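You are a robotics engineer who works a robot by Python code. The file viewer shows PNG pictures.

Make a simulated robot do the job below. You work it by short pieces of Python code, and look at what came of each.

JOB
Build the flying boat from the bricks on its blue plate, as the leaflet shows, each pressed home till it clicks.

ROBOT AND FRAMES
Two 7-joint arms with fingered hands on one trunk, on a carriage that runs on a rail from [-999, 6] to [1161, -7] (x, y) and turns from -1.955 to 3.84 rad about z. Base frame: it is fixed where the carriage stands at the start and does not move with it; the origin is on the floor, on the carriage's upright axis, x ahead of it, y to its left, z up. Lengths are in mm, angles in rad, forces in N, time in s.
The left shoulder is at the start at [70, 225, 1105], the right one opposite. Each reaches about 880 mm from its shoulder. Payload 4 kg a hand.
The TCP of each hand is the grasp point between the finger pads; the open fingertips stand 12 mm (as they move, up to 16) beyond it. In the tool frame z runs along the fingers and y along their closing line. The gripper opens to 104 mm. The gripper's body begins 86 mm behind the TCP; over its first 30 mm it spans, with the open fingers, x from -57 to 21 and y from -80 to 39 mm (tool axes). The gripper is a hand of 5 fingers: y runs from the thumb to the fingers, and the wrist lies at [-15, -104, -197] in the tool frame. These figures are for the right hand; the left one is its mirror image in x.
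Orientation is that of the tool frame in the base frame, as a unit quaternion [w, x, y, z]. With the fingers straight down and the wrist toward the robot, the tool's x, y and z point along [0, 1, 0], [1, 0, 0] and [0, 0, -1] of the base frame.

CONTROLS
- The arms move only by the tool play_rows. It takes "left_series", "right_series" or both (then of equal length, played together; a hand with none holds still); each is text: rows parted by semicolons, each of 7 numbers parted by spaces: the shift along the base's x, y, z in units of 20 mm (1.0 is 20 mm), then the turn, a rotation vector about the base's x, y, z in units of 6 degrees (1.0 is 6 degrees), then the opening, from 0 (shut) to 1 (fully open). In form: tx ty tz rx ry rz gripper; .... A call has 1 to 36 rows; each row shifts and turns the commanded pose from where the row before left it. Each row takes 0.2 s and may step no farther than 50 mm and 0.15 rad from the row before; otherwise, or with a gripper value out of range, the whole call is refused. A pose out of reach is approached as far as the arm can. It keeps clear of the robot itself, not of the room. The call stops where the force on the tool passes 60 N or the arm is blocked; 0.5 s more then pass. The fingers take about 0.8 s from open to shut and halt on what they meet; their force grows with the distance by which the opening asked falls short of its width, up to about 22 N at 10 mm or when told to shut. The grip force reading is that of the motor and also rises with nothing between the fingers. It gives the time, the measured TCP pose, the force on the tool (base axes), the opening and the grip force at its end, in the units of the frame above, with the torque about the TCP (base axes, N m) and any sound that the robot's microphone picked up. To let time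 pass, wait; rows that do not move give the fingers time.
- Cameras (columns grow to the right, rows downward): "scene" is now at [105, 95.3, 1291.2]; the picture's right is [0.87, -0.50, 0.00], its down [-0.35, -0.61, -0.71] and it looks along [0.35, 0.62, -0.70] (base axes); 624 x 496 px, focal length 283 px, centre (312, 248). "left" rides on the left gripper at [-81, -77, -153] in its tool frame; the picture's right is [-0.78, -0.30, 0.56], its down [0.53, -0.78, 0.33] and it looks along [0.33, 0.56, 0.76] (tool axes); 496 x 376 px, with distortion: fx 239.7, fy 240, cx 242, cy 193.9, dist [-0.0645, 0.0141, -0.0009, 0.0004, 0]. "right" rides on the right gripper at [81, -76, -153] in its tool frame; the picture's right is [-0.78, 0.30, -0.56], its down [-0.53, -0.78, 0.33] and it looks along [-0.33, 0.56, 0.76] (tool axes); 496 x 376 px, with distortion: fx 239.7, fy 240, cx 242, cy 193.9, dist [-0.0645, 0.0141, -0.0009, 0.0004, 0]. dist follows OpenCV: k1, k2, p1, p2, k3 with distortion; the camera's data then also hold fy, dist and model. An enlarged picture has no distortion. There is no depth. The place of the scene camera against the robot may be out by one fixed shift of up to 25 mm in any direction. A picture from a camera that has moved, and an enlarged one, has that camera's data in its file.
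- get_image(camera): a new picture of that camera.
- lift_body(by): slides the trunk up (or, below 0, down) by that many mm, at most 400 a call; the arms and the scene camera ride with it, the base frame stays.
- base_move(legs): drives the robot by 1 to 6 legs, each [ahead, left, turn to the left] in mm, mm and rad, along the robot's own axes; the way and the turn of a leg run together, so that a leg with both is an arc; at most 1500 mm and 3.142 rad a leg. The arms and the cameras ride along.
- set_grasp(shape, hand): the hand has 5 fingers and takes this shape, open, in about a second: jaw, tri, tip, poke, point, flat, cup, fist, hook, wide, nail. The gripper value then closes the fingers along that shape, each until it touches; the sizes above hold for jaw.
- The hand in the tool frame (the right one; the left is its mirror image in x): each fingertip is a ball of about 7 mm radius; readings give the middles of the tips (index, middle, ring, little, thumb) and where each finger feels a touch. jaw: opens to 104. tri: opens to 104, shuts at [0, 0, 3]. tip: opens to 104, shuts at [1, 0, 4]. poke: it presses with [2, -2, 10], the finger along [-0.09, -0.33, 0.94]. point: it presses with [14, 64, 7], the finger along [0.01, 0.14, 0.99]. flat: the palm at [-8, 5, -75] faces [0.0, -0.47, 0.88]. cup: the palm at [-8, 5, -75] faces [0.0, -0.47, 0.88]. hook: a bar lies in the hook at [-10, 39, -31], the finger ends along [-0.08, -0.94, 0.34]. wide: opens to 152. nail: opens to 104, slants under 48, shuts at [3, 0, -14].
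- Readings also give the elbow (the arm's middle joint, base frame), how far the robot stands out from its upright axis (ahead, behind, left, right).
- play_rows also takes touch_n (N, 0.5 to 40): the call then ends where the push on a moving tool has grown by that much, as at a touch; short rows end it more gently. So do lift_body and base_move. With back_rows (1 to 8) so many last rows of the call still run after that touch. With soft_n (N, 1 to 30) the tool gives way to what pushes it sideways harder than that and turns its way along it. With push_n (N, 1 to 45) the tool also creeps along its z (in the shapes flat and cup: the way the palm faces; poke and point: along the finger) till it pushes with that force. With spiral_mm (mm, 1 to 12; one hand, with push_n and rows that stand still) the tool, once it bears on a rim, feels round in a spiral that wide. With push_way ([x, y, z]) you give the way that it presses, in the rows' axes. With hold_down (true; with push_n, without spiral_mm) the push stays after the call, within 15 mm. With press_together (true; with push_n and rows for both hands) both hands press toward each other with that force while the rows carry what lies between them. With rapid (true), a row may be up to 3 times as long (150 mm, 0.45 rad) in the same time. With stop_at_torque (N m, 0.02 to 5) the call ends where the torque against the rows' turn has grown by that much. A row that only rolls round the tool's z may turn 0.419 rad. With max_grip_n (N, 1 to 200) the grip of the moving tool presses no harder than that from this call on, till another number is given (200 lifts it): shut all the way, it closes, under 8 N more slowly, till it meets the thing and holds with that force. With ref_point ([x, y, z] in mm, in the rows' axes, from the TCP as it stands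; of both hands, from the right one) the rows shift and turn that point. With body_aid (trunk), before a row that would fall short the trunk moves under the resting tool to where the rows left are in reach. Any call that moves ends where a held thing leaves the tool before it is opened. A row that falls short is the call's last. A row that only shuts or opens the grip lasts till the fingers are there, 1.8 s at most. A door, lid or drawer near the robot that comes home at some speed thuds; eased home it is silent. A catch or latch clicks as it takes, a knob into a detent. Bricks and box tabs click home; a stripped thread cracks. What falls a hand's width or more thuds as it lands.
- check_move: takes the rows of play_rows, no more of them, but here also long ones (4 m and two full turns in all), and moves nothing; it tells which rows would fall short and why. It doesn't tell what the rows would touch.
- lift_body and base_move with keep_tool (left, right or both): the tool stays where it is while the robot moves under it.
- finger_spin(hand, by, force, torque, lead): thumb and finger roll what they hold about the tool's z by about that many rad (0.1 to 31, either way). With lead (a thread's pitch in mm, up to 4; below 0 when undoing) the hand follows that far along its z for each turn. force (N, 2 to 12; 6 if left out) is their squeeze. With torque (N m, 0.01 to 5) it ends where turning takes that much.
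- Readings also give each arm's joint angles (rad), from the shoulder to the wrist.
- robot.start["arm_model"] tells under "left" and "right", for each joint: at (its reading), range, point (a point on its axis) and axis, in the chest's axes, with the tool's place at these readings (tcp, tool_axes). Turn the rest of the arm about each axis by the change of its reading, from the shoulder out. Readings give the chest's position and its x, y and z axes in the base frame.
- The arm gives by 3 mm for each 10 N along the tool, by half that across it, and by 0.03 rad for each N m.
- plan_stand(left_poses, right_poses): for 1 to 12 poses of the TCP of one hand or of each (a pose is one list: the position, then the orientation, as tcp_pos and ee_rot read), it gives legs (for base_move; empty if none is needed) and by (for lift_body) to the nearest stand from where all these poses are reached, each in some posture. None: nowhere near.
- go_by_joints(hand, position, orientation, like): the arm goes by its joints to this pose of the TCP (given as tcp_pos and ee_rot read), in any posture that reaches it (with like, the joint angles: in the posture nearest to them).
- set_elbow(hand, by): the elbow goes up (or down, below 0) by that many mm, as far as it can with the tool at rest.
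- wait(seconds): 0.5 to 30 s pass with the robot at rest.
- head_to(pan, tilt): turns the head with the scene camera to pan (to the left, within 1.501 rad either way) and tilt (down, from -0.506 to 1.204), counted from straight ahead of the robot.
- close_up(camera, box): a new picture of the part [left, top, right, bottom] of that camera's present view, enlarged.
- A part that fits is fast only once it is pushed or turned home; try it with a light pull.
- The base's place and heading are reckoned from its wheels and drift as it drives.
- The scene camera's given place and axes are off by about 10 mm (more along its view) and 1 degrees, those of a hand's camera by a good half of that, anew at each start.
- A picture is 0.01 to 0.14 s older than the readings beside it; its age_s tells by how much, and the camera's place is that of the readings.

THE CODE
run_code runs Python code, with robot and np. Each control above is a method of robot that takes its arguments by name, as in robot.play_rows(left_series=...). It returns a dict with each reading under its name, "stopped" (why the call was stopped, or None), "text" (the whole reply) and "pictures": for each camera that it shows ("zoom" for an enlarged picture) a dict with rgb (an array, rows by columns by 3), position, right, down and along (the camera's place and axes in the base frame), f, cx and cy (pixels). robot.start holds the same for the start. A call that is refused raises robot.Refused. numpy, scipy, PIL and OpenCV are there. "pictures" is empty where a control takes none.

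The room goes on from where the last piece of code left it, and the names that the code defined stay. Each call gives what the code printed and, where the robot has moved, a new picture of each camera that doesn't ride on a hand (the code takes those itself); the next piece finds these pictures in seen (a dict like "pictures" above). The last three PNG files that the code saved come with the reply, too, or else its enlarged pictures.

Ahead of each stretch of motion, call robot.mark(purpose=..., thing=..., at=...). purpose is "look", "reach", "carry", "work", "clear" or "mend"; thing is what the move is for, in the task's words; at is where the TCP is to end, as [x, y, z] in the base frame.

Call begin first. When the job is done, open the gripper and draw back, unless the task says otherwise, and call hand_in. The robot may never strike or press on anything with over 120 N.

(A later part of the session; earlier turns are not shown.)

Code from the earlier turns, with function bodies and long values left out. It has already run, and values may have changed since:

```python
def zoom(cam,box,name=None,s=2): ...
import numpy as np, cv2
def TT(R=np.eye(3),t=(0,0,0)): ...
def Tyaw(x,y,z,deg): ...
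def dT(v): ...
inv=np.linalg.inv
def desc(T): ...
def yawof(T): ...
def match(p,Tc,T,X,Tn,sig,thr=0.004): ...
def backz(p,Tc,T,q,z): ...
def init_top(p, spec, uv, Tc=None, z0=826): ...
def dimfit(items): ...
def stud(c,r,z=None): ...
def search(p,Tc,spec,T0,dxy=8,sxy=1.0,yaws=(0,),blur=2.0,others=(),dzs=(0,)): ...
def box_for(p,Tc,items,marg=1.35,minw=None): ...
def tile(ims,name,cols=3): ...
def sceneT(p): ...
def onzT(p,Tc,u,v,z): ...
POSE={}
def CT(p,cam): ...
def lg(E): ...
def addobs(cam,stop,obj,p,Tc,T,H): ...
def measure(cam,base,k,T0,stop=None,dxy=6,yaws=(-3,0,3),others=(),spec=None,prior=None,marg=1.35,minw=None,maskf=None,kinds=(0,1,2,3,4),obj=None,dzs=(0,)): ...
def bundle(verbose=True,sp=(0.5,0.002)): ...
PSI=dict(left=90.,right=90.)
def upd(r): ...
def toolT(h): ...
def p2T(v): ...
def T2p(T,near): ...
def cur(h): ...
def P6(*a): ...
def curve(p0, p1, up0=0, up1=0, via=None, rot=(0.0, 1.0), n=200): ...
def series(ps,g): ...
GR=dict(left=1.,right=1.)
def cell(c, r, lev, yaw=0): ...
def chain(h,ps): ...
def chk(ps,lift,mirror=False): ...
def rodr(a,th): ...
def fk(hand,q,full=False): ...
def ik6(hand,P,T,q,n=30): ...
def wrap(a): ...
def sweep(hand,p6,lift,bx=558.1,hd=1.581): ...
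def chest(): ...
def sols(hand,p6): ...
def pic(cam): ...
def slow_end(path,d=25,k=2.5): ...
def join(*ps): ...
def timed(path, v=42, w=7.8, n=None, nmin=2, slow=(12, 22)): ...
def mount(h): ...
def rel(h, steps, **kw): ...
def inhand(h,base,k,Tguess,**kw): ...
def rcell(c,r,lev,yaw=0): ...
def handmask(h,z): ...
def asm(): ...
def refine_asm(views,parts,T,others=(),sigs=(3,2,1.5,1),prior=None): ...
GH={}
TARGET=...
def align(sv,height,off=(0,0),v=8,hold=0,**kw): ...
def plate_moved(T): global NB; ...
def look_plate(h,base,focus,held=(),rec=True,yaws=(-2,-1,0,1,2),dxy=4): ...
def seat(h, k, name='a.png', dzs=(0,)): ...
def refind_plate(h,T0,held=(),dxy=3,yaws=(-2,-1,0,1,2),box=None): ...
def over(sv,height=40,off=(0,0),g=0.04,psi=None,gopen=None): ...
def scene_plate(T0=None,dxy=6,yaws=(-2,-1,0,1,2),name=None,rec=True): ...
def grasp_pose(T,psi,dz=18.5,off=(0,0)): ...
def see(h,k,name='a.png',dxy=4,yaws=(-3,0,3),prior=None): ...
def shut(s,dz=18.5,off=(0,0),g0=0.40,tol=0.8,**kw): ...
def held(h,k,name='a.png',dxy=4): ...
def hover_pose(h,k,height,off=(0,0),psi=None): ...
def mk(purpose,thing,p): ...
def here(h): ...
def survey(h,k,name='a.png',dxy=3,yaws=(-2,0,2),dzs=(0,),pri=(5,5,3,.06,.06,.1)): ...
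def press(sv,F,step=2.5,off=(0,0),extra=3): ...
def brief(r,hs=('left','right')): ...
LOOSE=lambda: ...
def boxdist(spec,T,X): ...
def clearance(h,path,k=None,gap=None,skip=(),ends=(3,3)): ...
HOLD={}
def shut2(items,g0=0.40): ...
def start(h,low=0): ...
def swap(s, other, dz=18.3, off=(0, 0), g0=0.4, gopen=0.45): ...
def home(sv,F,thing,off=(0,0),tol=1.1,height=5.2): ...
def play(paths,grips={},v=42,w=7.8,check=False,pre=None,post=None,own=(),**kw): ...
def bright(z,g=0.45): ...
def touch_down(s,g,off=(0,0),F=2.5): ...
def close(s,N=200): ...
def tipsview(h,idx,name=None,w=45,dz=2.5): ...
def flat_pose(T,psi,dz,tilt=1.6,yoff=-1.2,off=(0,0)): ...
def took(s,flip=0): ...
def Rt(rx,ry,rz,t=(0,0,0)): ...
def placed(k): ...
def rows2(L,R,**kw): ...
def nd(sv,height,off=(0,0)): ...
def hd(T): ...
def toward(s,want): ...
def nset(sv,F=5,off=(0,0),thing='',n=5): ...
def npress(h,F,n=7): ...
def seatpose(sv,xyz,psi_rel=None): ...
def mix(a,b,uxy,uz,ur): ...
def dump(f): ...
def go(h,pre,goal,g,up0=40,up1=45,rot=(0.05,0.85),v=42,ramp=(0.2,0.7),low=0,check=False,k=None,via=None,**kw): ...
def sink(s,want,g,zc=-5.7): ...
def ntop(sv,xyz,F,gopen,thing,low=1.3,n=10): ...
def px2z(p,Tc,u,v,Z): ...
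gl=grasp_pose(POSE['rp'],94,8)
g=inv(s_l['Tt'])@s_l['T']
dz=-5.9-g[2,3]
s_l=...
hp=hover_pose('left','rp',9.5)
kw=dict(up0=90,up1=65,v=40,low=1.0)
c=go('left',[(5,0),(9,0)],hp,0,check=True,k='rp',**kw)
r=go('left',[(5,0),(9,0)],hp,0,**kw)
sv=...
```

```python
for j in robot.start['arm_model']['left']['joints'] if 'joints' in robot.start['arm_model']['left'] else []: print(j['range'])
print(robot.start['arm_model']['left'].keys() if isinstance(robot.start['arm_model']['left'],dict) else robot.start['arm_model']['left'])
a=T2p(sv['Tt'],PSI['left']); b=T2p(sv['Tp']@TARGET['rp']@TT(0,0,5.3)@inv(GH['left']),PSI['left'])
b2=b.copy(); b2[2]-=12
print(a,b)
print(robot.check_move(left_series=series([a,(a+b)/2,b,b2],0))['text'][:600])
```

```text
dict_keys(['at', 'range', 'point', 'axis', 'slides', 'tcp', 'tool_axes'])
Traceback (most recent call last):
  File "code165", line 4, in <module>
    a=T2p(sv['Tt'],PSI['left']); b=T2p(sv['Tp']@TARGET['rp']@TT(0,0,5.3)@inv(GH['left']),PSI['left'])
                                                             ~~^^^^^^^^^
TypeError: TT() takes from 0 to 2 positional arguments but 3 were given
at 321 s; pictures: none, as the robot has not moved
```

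```python
print(robot.start['arm_model']['left']['range'])
a=T2p(sv['Tt'],PSI['left']); b=T2p(sv['Tp']@TARGET['rp']@Tyaw(0,0,5.3,0)@inv(GH['left']),PSI['left'])
b2=b.copy(); b2[2]-=12
print(a,b)
print(robot.check_move(left_series=series([a,(a+b)/2,b,b2],0))['text'][:600])
```

```text
[[-1.15192, 2.96706], [-0.40143, 2.56563], [-2.56563, 2.56563], [0.03491, 2.51327], [-2.86234, 2.86234], [-2.00713, 2.00713], [-3.00197, 3.00197]]
[554.99 438.44 889.98  81.34  -0.25  -0.36] [559.   436.19 888.02  81.5   -1.82  -6.32]
every row is in reach
left fingertips at the last pose, as now bent (base frame): [[565.0, 456.0, 888.0], [546.0, 439.0, 932.0], [529.0, 438.0, 938.0], [517.0, 439.0, 941.0], [559.0, 416.0, 889.0]]
at 321 s; pictures: scene
```

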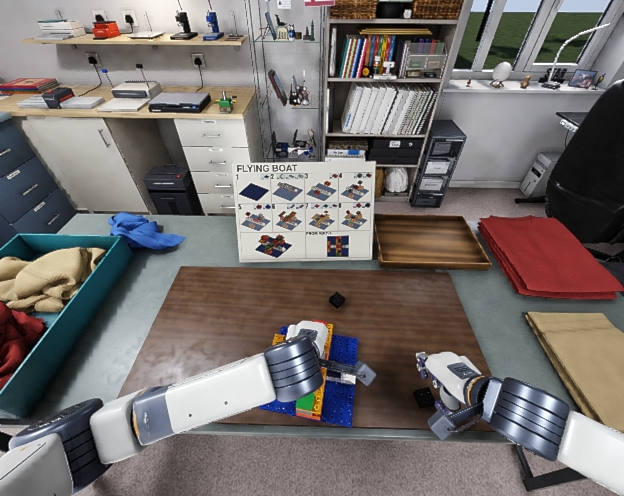

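```python
r=align(sv,5.5)
sv=survey('left','rp','b.png')
E=sv['E']
if np.hypot(E[0,3],E[1,3])<1.7 and abs(yawof(E))<1.5:
    robot.mark(purpose='work',thing='red 2x3 plate',at=[558,437,883])
    r=nset(sv,5,n=6)
    print(r['left_fingertips'][::4])
    sv=survey('left','rp','a.png')
```

```text
align by [ 4.   -2.25 -1.76  0.16 -1.56 -5.96]
t 321.6 | stopped:  | heard: None {}
  left [560.8  437.1  885.6   81.26  -2.08  -6.17] F [-0.6, 0.1, 0.6] M [-0.04, 0.0, 0.02] w 24.9 gf 14.1 q [ 0.56  0.41 -1.15  2.02  0.18 -1.44  1.12] [[2.6, 15.0, -8.1], None, None, None, [1.5, -17.2, -6.4]]
held 0.37 [ 1.87 -1.22 -4.6 ] moved [-0.43  0.23 -0.41] [ 0.    0.35 -0.81] | plate 0.57 xyz 0.12 -2.69 -0.10 yaw -0.10 up(-0.05,0.22)deg
  off its seat: xyz 0.99 0.87 5.63 yaw -1.05 up(0.35,0.21)deg
nset [-1.11 -0.7   0.  ] 1.047360271646202
t 323.6 | stopped: stopped in row 8 (left hand): the force on the tool changed by as much as was asked; the c | heard: None {}
  left [559.1 436.2 885.   82.3  -1.8  -6.2] F [0.8, 0.1, -0.6] M [-0.03, -0.01, -0.01] w 25.0 gf 13.9 q [ 0.55  0.4  -1.15  2.01  0.16 -1.45  1.14] [[2.1, 15.2, -7.2], None, None, None, [1.4, -17.5, -7.4]]
[[-2.0, 19.2, -12.7], [-1.0, -22.1, -13.8]]
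held 0.38 [ 1.95 -1.17 -4.6 ] moved [-0.09  0.04 -0.01] [-0.25  0.58 -0.09] | plate 0.57 xyz -0.37 -2.72 -0.15 yaw -0.08 up(-0.07,0.24)deg
  off its seat: xyz 1.14 0.23 3.52 yaw -0.11 up(1.02,0.41)deg
at 324 s; pictures: scene, b.png, a.png
```

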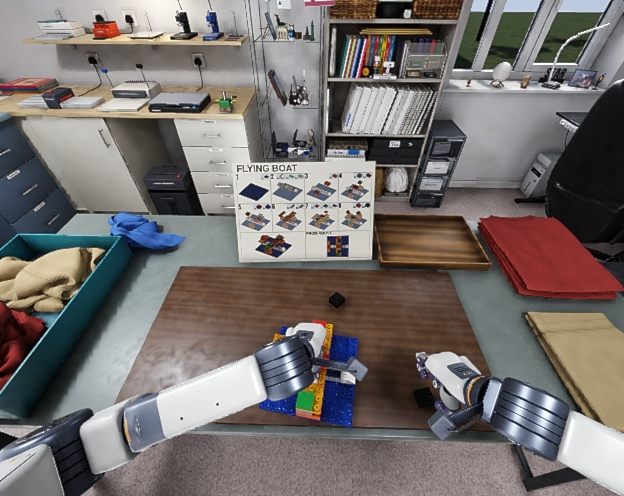

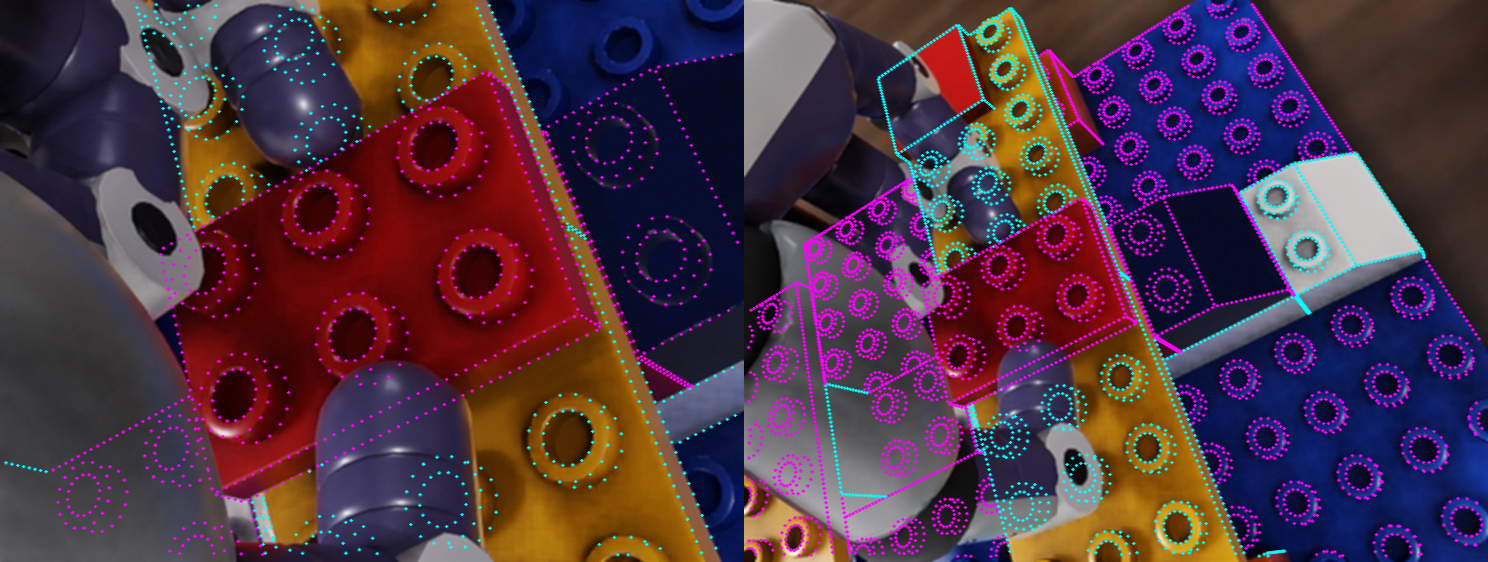

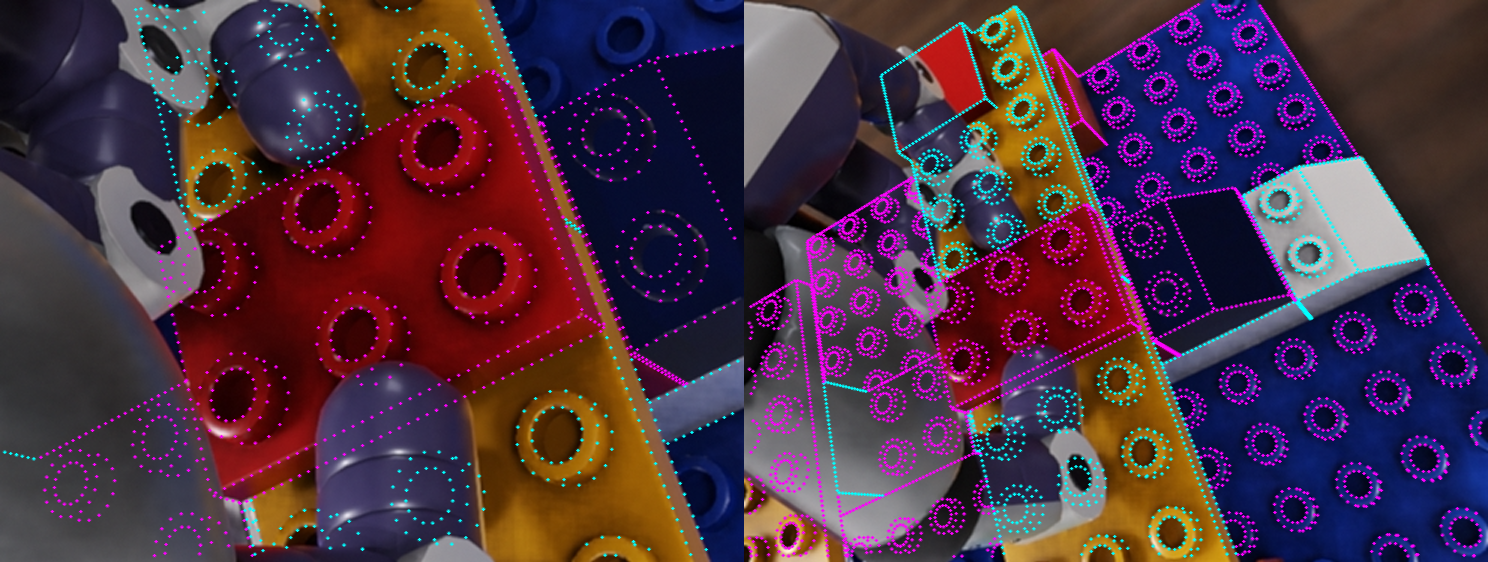

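```python
d,dy=nd(sv,sv['E'][2,3],(-0.25,0.2)); print(d,dy)
r=rel('left',[(d[0]*.7,d[1]*.7,0.2,0),(d[0]*.3,d[1]*.3,-0.3,0)]+[(0,0,-1.2,0)]*5,touch_n=5)
print(r['left_fingertips'][::4])
sv=survey('left','rp','a.png')
```

```text
[-1.38  0.18 -0.  ] 0.10926697358151034
t 325.3 | stopped: stopped in row 6 (left hand): the force on the tool changed by as much as was asked; the c | heard: None {}
  left [559.3  436.6  884.9   82.19  -1.8   -6.2 ] F [-0.1, 0.0, 0.3] M [0.01, -0.05, -0.04] w 24.9 gf 14.3 q [ 0.55  0.41 -1.15  2.01  0.16 -1.45  1.13] [[2.0, 14.8, -6.6], None, None, None, [1.9, -17.0, -6.9]]
[[-2.2, 20.5, -12.9], [-1.0, -22.1, -13.8]]
held 0.38 [ 1.7  -1.3  -4.81] moved [ 0.23 -0.12  0.24] [-0.11 -0.71  0.24] | plate 0.57 xyz 0.02 -2.32 0.24 yaw -0.08 up(0.01,0.21)deg
  off its seat: xyz -0.19 0.20 2.90 yaw 0.10 up(0.26,0.48)deg
at 325 s; pictures: scene, a.png
```

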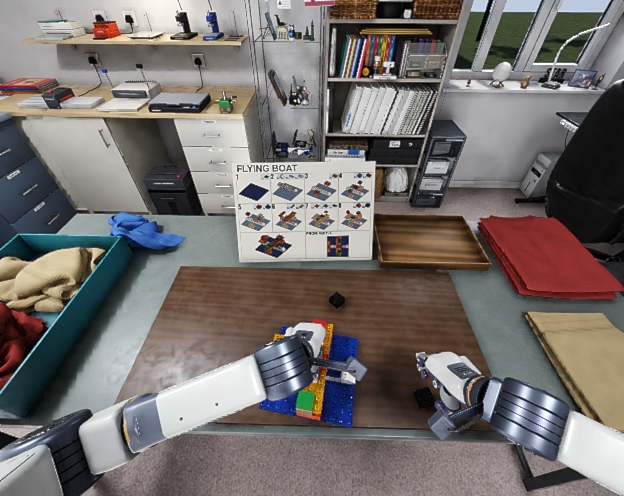

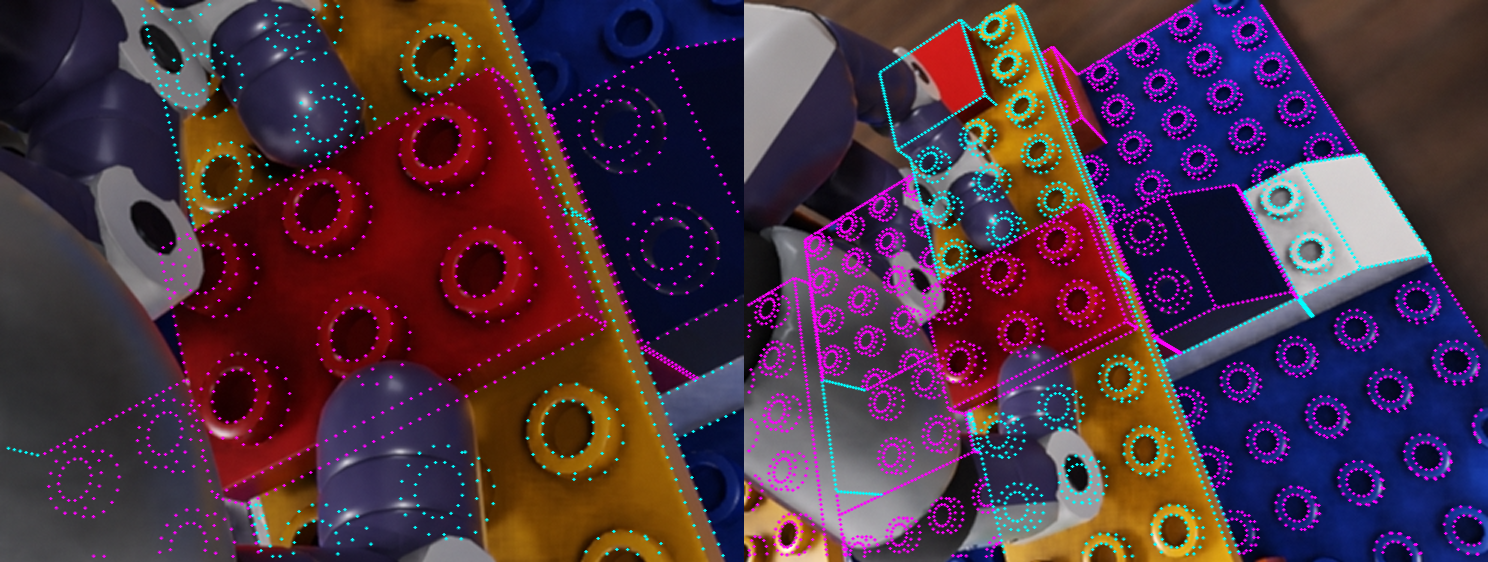

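```python
r=ntop(sv,(-3,0,9),26,0.36,'red 2x3 plate',low=0)
ss=seat('left','rp','b.png',dzs=(0,1.5,3))
E=ss['E']
if not r['stopped'] and np.hypot(E[0,3],E[1,3])<0.7:
    r=rel('left',[(0,0,-2.5,0.06)]*6+[(0,0,-2.0,0.06)]*9,touch_n=26)
    print(r['left_fingertips'][::4])
    ss=seat('left','rp','a.png',dzs=(0,1.5))
```

```text
t 327.0 | stopped:  | heard: None {}
  left [554.2  437.1  893.8   82.78  -0.01  -0.11] F [0.4, -0.3, -0.2] M [-0.02, 0.0, 0.02] w 9.4 gf 7.0 q [ 0.58  0.37 -1.19  2.02  0.11 -1.58  1.11] 
[[-4.4, 9.8, -13.4], [-1.9, -13.2, -14.4]]
piece 0.36 plate 0.59 xyz 0.83 -1.97 0.19 yaw -0.10 up(-0.07,0.26)deg
  off its seat: xyz -0.45 0.45 2.52 yaw 0.20 up(0.59,0.63)deg
  tool over seat [-3.47  0.8   8.24]
t 330.1 | stopped: stopped in row 13 (left hand): the force on the tool changed by as much as was asked; the  | heard: click {}
  left [556.3  440.8  884.6   82.66   1.08  -0.99] F [0.2, -0.2, 5.5] M [0.0, 0.01, 0.01] w 5.2 gf 4.7 q [ 0.56  0.37 -1.19  2.    0.07 -1.52  1.12] [[-5.2, 6.3, -10.0], None, None, None, [-1.5, -7.1, -10.9]]
[[-3.5, 6.7, -16.4], [-3.2, -6.7, -17.9]]
  plate has moved [-1.27 -2.98 -0.06] -0.15103459108512124
piece 0.26 plate 0.59 xyz 0.00 0.00 -0.06 yaw 0.00 up(-0.12,0.29)deg
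  off its seat: xyz -0.69 0.51 -0.80 yaw 0.28 up(1.30,0.67)deg
  tool over seat [-2.45  4.99 -1.63]
at 330 s; pictures: scene, b.png, a.png
```

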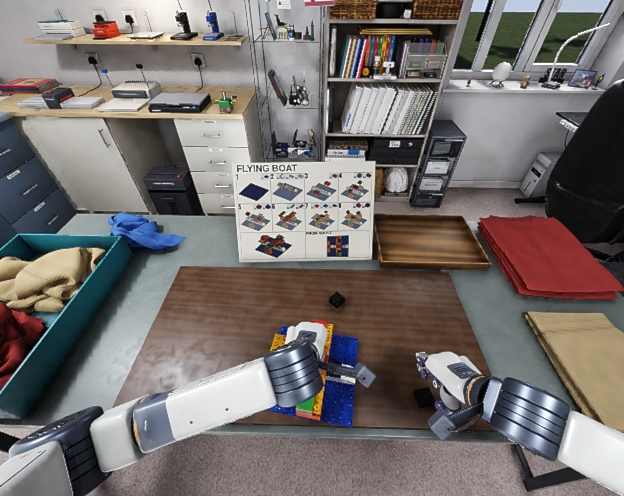

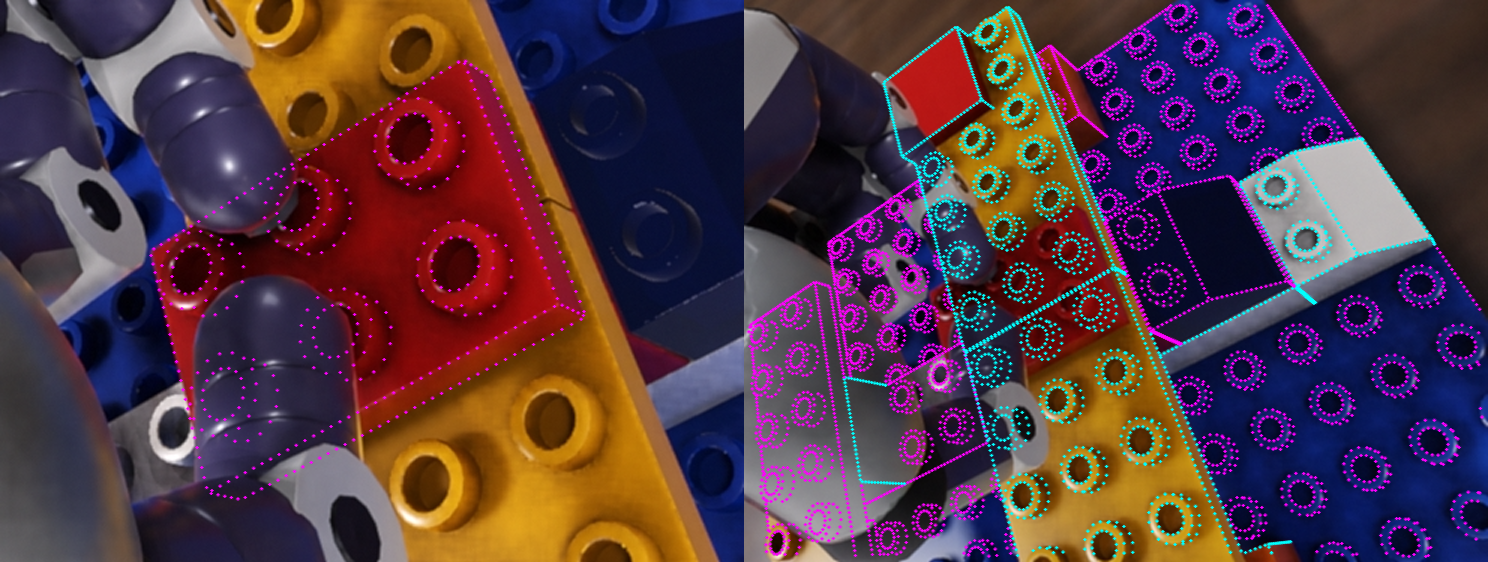

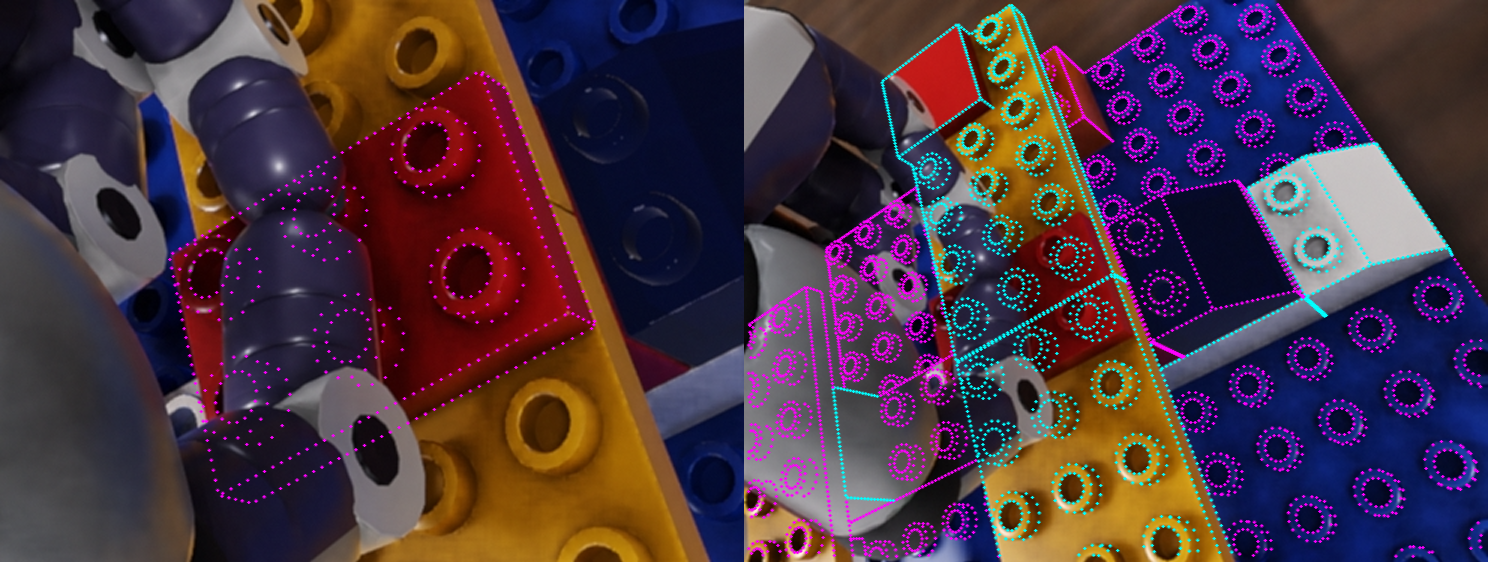

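```python
placed('rp')
gl=grasp_pose(POSE['rsl'],88,47,off=(-4.3,0))
kw=dict(up0=35,up1=40,low=2.7)
c=go('left',[(7,0.11),(11,0.16)],gl,0.42,check=True,**kw); print(c)
assert 'every row' in c
mk('reach','red slope',gl)
r=go('left',[(7,0.11),(11,0.16)],gl,0.42,**kw)
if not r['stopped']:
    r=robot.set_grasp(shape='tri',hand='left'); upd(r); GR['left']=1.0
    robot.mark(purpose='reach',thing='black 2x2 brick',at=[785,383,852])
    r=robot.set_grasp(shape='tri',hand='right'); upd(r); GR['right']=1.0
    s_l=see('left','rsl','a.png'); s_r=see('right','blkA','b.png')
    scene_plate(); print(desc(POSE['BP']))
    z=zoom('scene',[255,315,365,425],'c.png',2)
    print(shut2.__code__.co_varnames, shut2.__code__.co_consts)
```

```text
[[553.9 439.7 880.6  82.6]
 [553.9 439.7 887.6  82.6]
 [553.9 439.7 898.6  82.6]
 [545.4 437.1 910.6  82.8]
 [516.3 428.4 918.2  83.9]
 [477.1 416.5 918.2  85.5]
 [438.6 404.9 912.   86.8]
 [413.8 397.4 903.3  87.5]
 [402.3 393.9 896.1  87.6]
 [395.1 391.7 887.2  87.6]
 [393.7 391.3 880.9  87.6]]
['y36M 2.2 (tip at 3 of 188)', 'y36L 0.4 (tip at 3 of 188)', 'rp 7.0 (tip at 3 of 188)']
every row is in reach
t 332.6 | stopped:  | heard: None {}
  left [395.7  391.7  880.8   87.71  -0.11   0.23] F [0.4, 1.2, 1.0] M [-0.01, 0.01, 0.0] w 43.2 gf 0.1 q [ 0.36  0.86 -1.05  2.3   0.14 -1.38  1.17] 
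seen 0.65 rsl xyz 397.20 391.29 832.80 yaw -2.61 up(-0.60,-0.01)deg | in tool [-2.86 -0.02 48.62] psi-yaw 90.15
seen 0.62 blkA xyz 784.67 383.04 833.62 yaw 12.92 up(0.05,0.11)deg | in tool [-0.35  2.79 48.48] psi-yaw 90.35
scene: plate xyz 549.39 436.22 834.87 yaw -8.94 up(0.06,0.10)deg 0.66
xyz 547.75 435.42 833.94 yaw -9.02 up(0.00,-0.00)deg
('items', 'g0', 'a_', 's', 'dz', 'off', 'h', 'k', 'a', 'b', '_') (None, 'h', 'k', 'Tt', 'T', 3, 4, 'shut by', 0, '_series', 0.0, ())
at 335 s; pictures: scene, a.png, b.png, c.png
```

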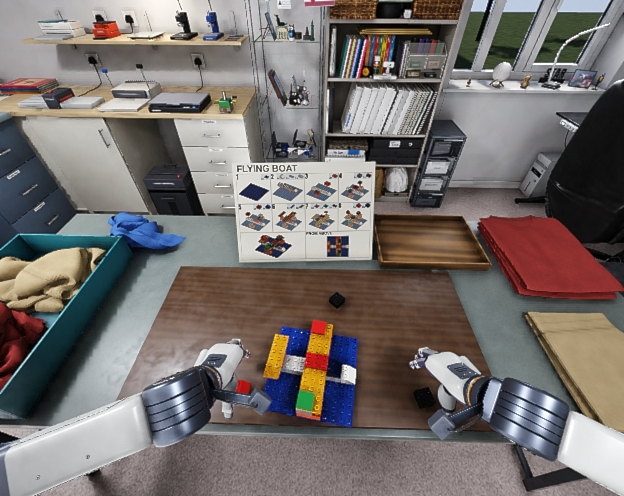

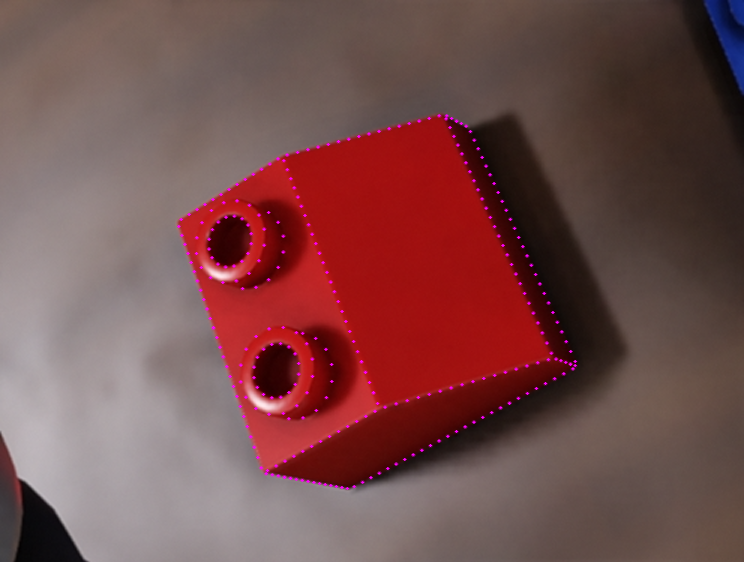

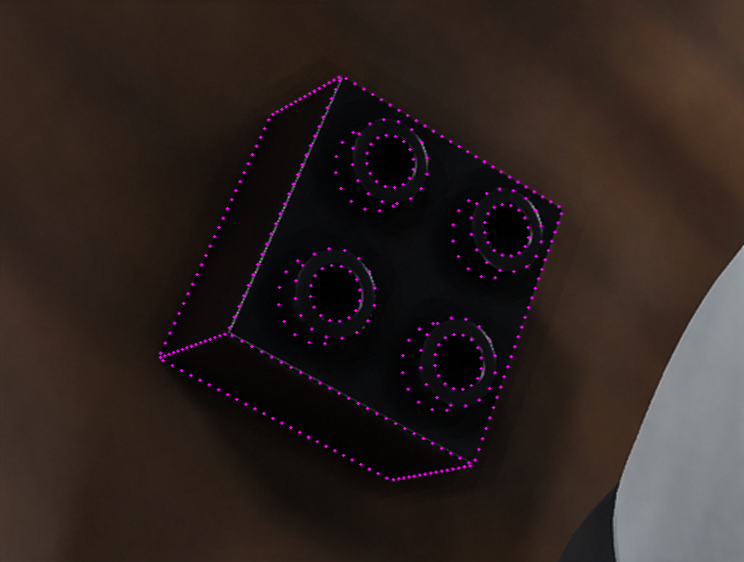

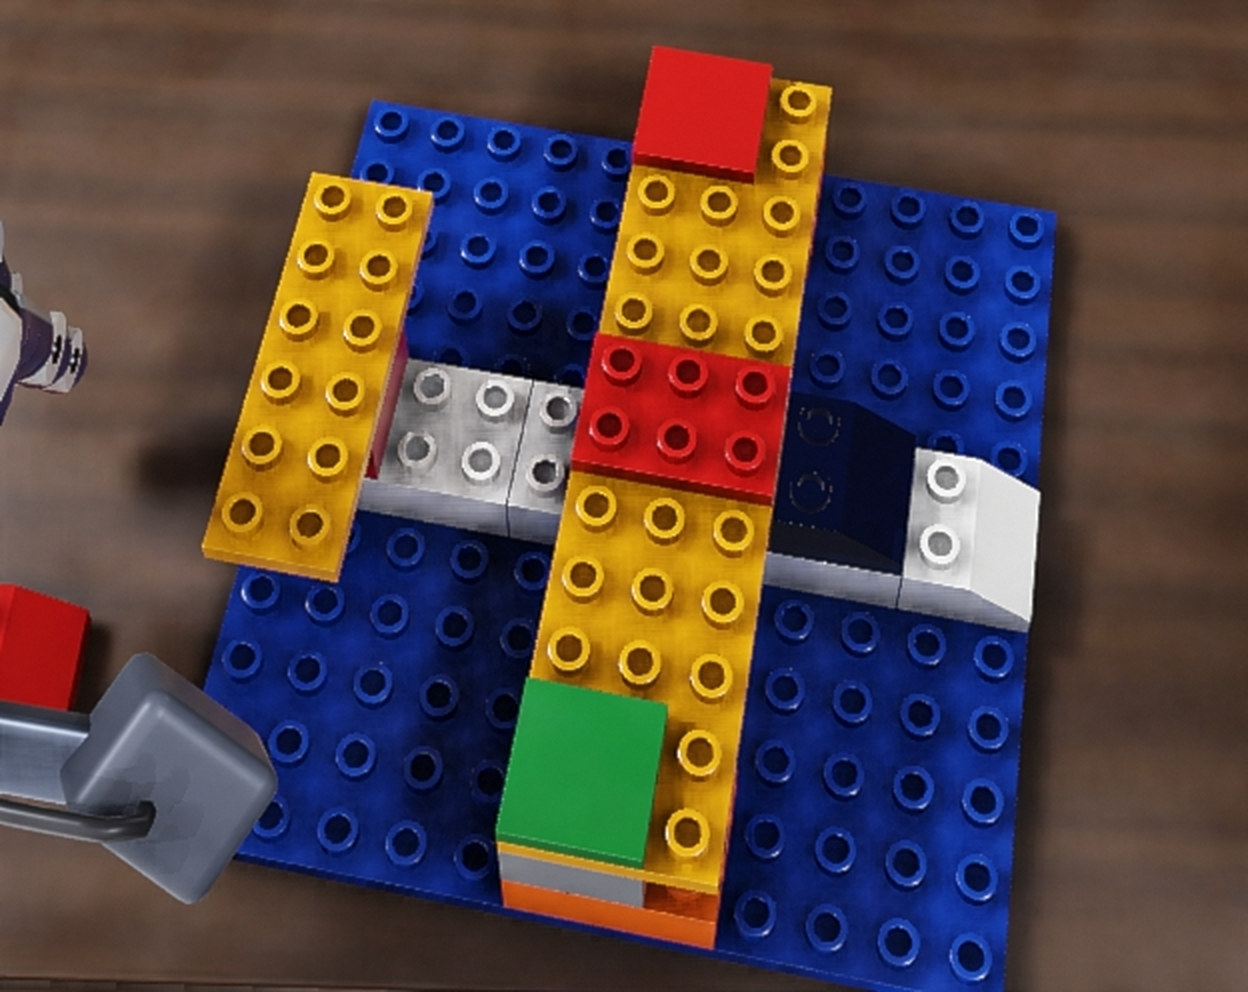

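```python
def downto(s,dz,off=(0,0)):
    h=s['h']; a=T2p(s['Tt'],PSI[h]); b=grasp_pose(s['T'],a[3],dz,off)
    print(h,np.round(b-a,2))
    return [a,mix(a,b,0.5,0.25,0.5),mix(a,b,0.9,0.6,0.9),mix(a,b,1,0.88,1),b]
pl_=downto(s_l,17,(-4.3,0)); pr_=downto(s_r,18.3)
robot.mark(purpose='reach',thing='red slope and black 2x2 brick',at=[float(v) for v in pr_[-1][:3]])
G_=[0.75,0.6,0.52,0.52]
r=robot.play_rows(left_series=series(pl_,G_),right_series=series(pr_,G_),max_grip_n=200); upd(r); GR['left']=GR['right']=0.52; brief(r)
s_l=see('left','rsl','a.png'); s_r=see('right','blkA','b.png')
if not r['stopped']:
    r=shut2([(s_l,17,(-4.3,0)),(s_r,18.3,(0,0))])
    held('left','rsl','a.png'); held('right','blkA','b.png')
    print(hover_pose('left','rsl',9),hover_pose('right','blkA',9,psi=171))
```

```text
left [ -1.68   0.03 -31.67  -0.15   0.03  -0.28]
right [ -0.39   2.44 -30.2   -0.35   0.42  -0.11]
t 335.9 | stopped:  | heard: None {}
  left [392.6  393.4  848.8   87.59  -0.    -0.23] F [-0.2, -0.6, -0.2] M [0.01, 0.01, -0.02] w 48.1 gf 0.1 q [ 0.32  0.85 -1.07  2.22  0.08 -1.29  1.18] 
  right [783.5  382.5  849.9  102.63  -0.01   0.11] F [-0.4, -0.5, -0.6] M [-0.03, 0.0, 0.0] w 51.1 gf 0.1 q [ 0.03  1.06 -0.74  2.24  0.22 -0.98  0.92] 
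seen 0.49 rsl xyz 398.20 391.37 832.86 yaw -2.65 up(-0.59,-0.06)deg | in tool [-4.3  -0.17 16.18] psi-yaw 90.20
seen 0.52 blkA xyz 785.71 382.95 834.17 yaw 12.85 up(-0.18,0.05)deg | in tool [-0.34  0.5  17.7 ] psi-yaw 89.86
left shut by [ 0.04 -0.2   0.78 -0.2   0.    0.  ]
right shut by [0.23 0.57 0.6  0.14 0.   0.  ]
t 338.1 | stopped:  | heard: None {}
  left [392.2  392.1  851.3   87.59  -0.    -0.23] F [0.4, 0.6, 0.3] M [0.01, 0.0, 0.01] w 24.5 gf 22.1 q [ 0.32  0.85 -1.06  2.22  0.08 -1.3   1.19] [[-8.1, 14.6, 3.6], [9.1, 15.1, 3.1], None, None, [-0.1, -17.5, 2.9]]
  right [785.7  383.8  852.5  102.63  -0.01   0.11] F [-0.7, -0.4, 0.0] M [0.0, -0.02, 0.01] w 24.1 gf 22.1 q [ 0.03  1.06 -0.74  2.24  0.23 -0.99  0.92] [[8.9, 15.5, 3.6], [-8.8, 15.2, 3.6], None, None, [0.0, -15.8, 3.3]]
held 0.37 [-3.58 -1.84 16.56] moved [-0.67 -1.88  0.42] [-0.44  0.57 -2.6 ]
held 0.42 [-0.35 -0.49 18.38] moved [ 0.35 -0.48 -0.08] [-1.03 -0.41  1.08]
[465.34 450.14 910.6   83.58   0.2   -0.16] [555.88 385.66 912.43  79.9    1.23   0.36]
at 338 s; pictures: scene, a.png, b.png
```

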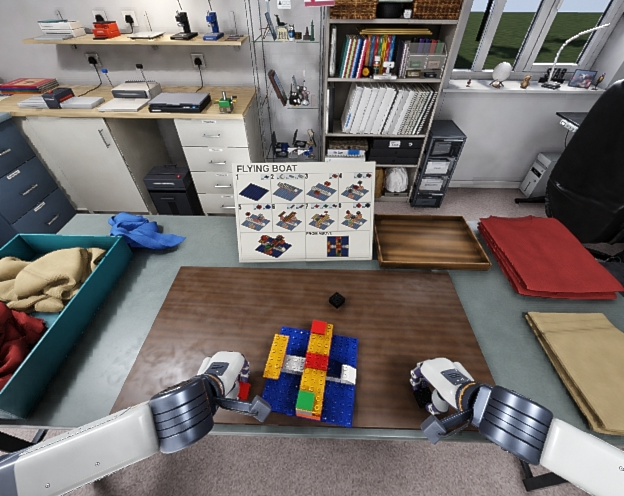

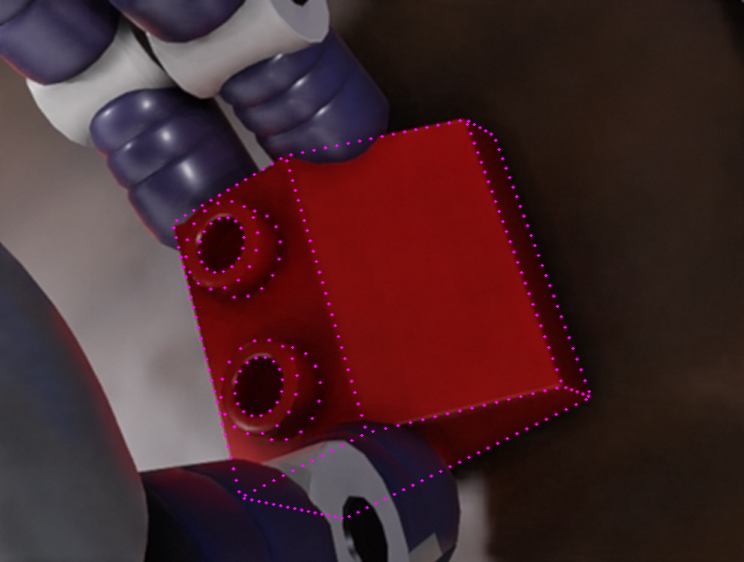

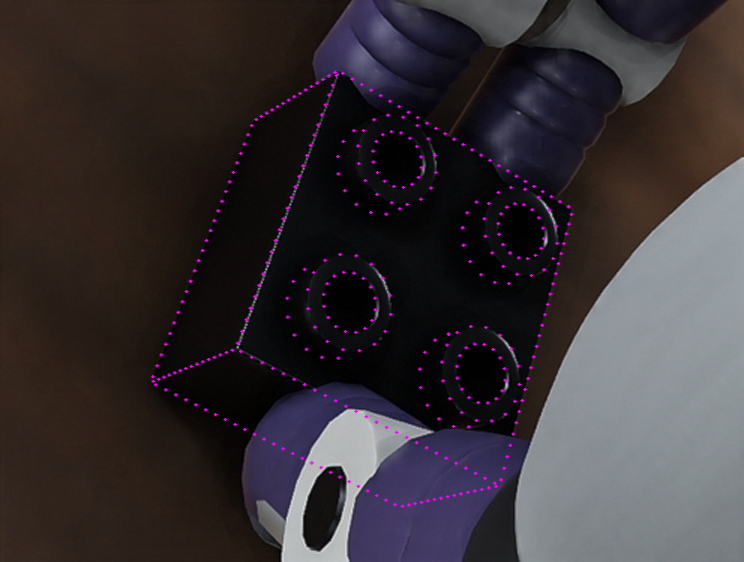

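```python
HOLD['left']='rsl'; HOLD['right']='blkA'
GH['right']=GH['right']@Tyaw(0,0,0,-90)
hp=hover_pose('right','blkA',9.5,off=(0,2)); print(hp)
assert 160<hp[3]<180
kw=dict(up0=95,up1=45,v=40,rot=(0.08,0.85))
c=go('right',[],hp,0,check=True,k='blkA',**kw); print(c)
assert 'every row' in c
mk('carry','black 2x2 brick',hp)
r=go('right',[],hp,0,**kw)
if not r['stopped']:
    sv=survey('right','blkA','a.png')
```

```text
[556.19 387.34 912.93 169.9   -0.36   1.23]
[[785.3 382.5 851.8 102.7]
 [783.4 382.6 866.3 102.7]
 [769.2 382.9 891.6 104.8]
 [746.2 383.3 909.8 112.2]
 [726.1 383.8 919.8 119.7]
 [706.7 384.2 926.7 127.1]
 [687.4 384.6 931.7 134.5]
 [667.9 385.  935.3 141.9]
 [647.8 385.4 937.6 149.4]
 [626.4 385.9 938.4 156.8]
 [602.2 386.4 937.2 164.2]
 [578.  386.9 932.4 169.4]
 [565.8 387.1 927.  169.9]
 [557.7 387.3 919.  169.9]
 [556.2 387.3 912.9 169.9]]
['y36L 9.4 (part at 274 of 278)', 'gt 7.5 (part at 274 of 278)']
every row is in reach
t 341.3 | stopped:  | heard: None {}
  right [554.   388.6  911.9  170.18  -0.17   0.91] F [0.5, -0.4, 0.8] M [0.02, -0.01, 0.01] w 23.5 gf 21.6 q [ 0.66  0.58 -1.1   2.03  1.   -1.12 -0.22] [[9.9, 15.5, 3.3], [-9.4, 14.9, 2.4], None, None, [1.4, -17.9, 3.4]]
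held 0.40 [-0.1  -0.44 18.83] moved [-0.06 -0.26 -0.45] [-0.5   0.66 -1.07] | plate 0.60 xyz 2.78 0.74 -0.47 yaw 0.10 up(-0.11,0.22)deg
  off its seat: xyz -2.79 1.72 8.66 yaw -0.81 up(0.57,0.01)deg
at 341 s; pictures: scene, a.png
```

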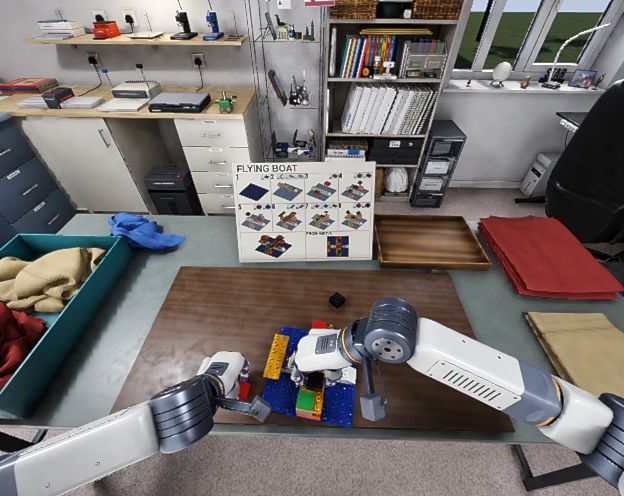

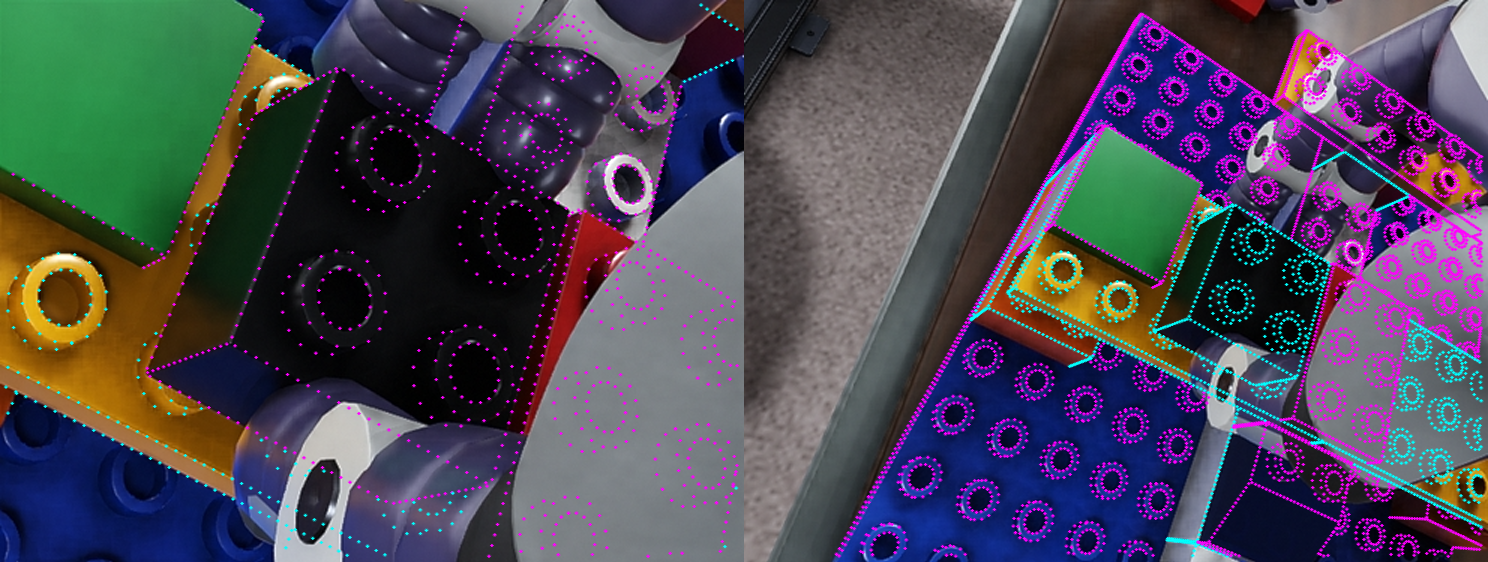

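```python
r=align(sv,5.3,off=(0,1.2))
sv=survey('right','blkA','b.png')
E=sv['E']
if abs(E[0,3])<1.5 and -0.1<E[1,3]<2.3 and E[2,3]<6.0 and abs(yawof(E))<1.5:
    robot.mark(purpose='work',thing='black 2x2 brick',at=[557,386,903])
    r=press(sv,15,off=(0,0.1))
    sv=survey('right','blkA','a.png',dzs=(-1,0,1,2,3))
```

```text
align by [ 2.5  -0.94 -3.36  0.81 -0.08 -0.56]
t 341.9 | stopped:  | heard: None {}
  right [559.2  387.4  908.9  171.08  -0.21   0.42] F [0.1, -0.4, -0.1] M [-0.01, 0.02, -0.04] w 23.5 gf 21.8 q [ 0.66  0.59 -1.1   2.03  1.01 -1.12 -0.24] [[8.9, 14.3, 3.5], [-9.5, 15.0, 2.6], None, None, [0.7, -17.3, 2.5]]
held 0.43 [ 0.07 -0.31 19.09] moved [-0.13 -0.17 -0.25] [-0.04 -0.03 -0.74] | plate 0.59 xyz 2.16 1.24 1.03 yaw 0.03 up(-0.15,0.13)deg
  off its seat: xyz 0.16 0.80 5.17 yaw -0.79 up(0.09,-0.03)deg
press after [-0.3  -0.65  0.    0.79 -0.05 -0.08]
t 344.1 | stopped: stopped in row 8 (right hand): the force on the tool changed by as much as was asked; the  | heard: click {}
  right [557.3  386.9  902.7  171.89  -0.45   0.52] F [-1.0, 0.9, 2.8] M [-0.01, 0.02, 0.02] w 23.5 gf 22.1 q [ 0.65  0.58 -1.11  2.01  1.02 -1.11 -0.26] [[7.7, 15.1, 3.6], [-9.3, 15.7, 3.0], None, None, [1.4, -17.4, 2.2]]
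  plate has moved [2.32 2.08 0.86] 0.14909056794170905
held 0.39 [-0.91 -0.09 19.28] moved [-0.24  0.98 -0.19] [ 0.39  0.56 -0.18] | plate 0.60 xyz 0.00 -0.00 0.86 yaw 0.00 up(-0.08,0.03)deg
  off its seat: xyz -1.00 0.86 -1.54 yaw -0.13 up(0.61,-0.16)deg
at 344 s; pictures: scene, b.png, a.png
```

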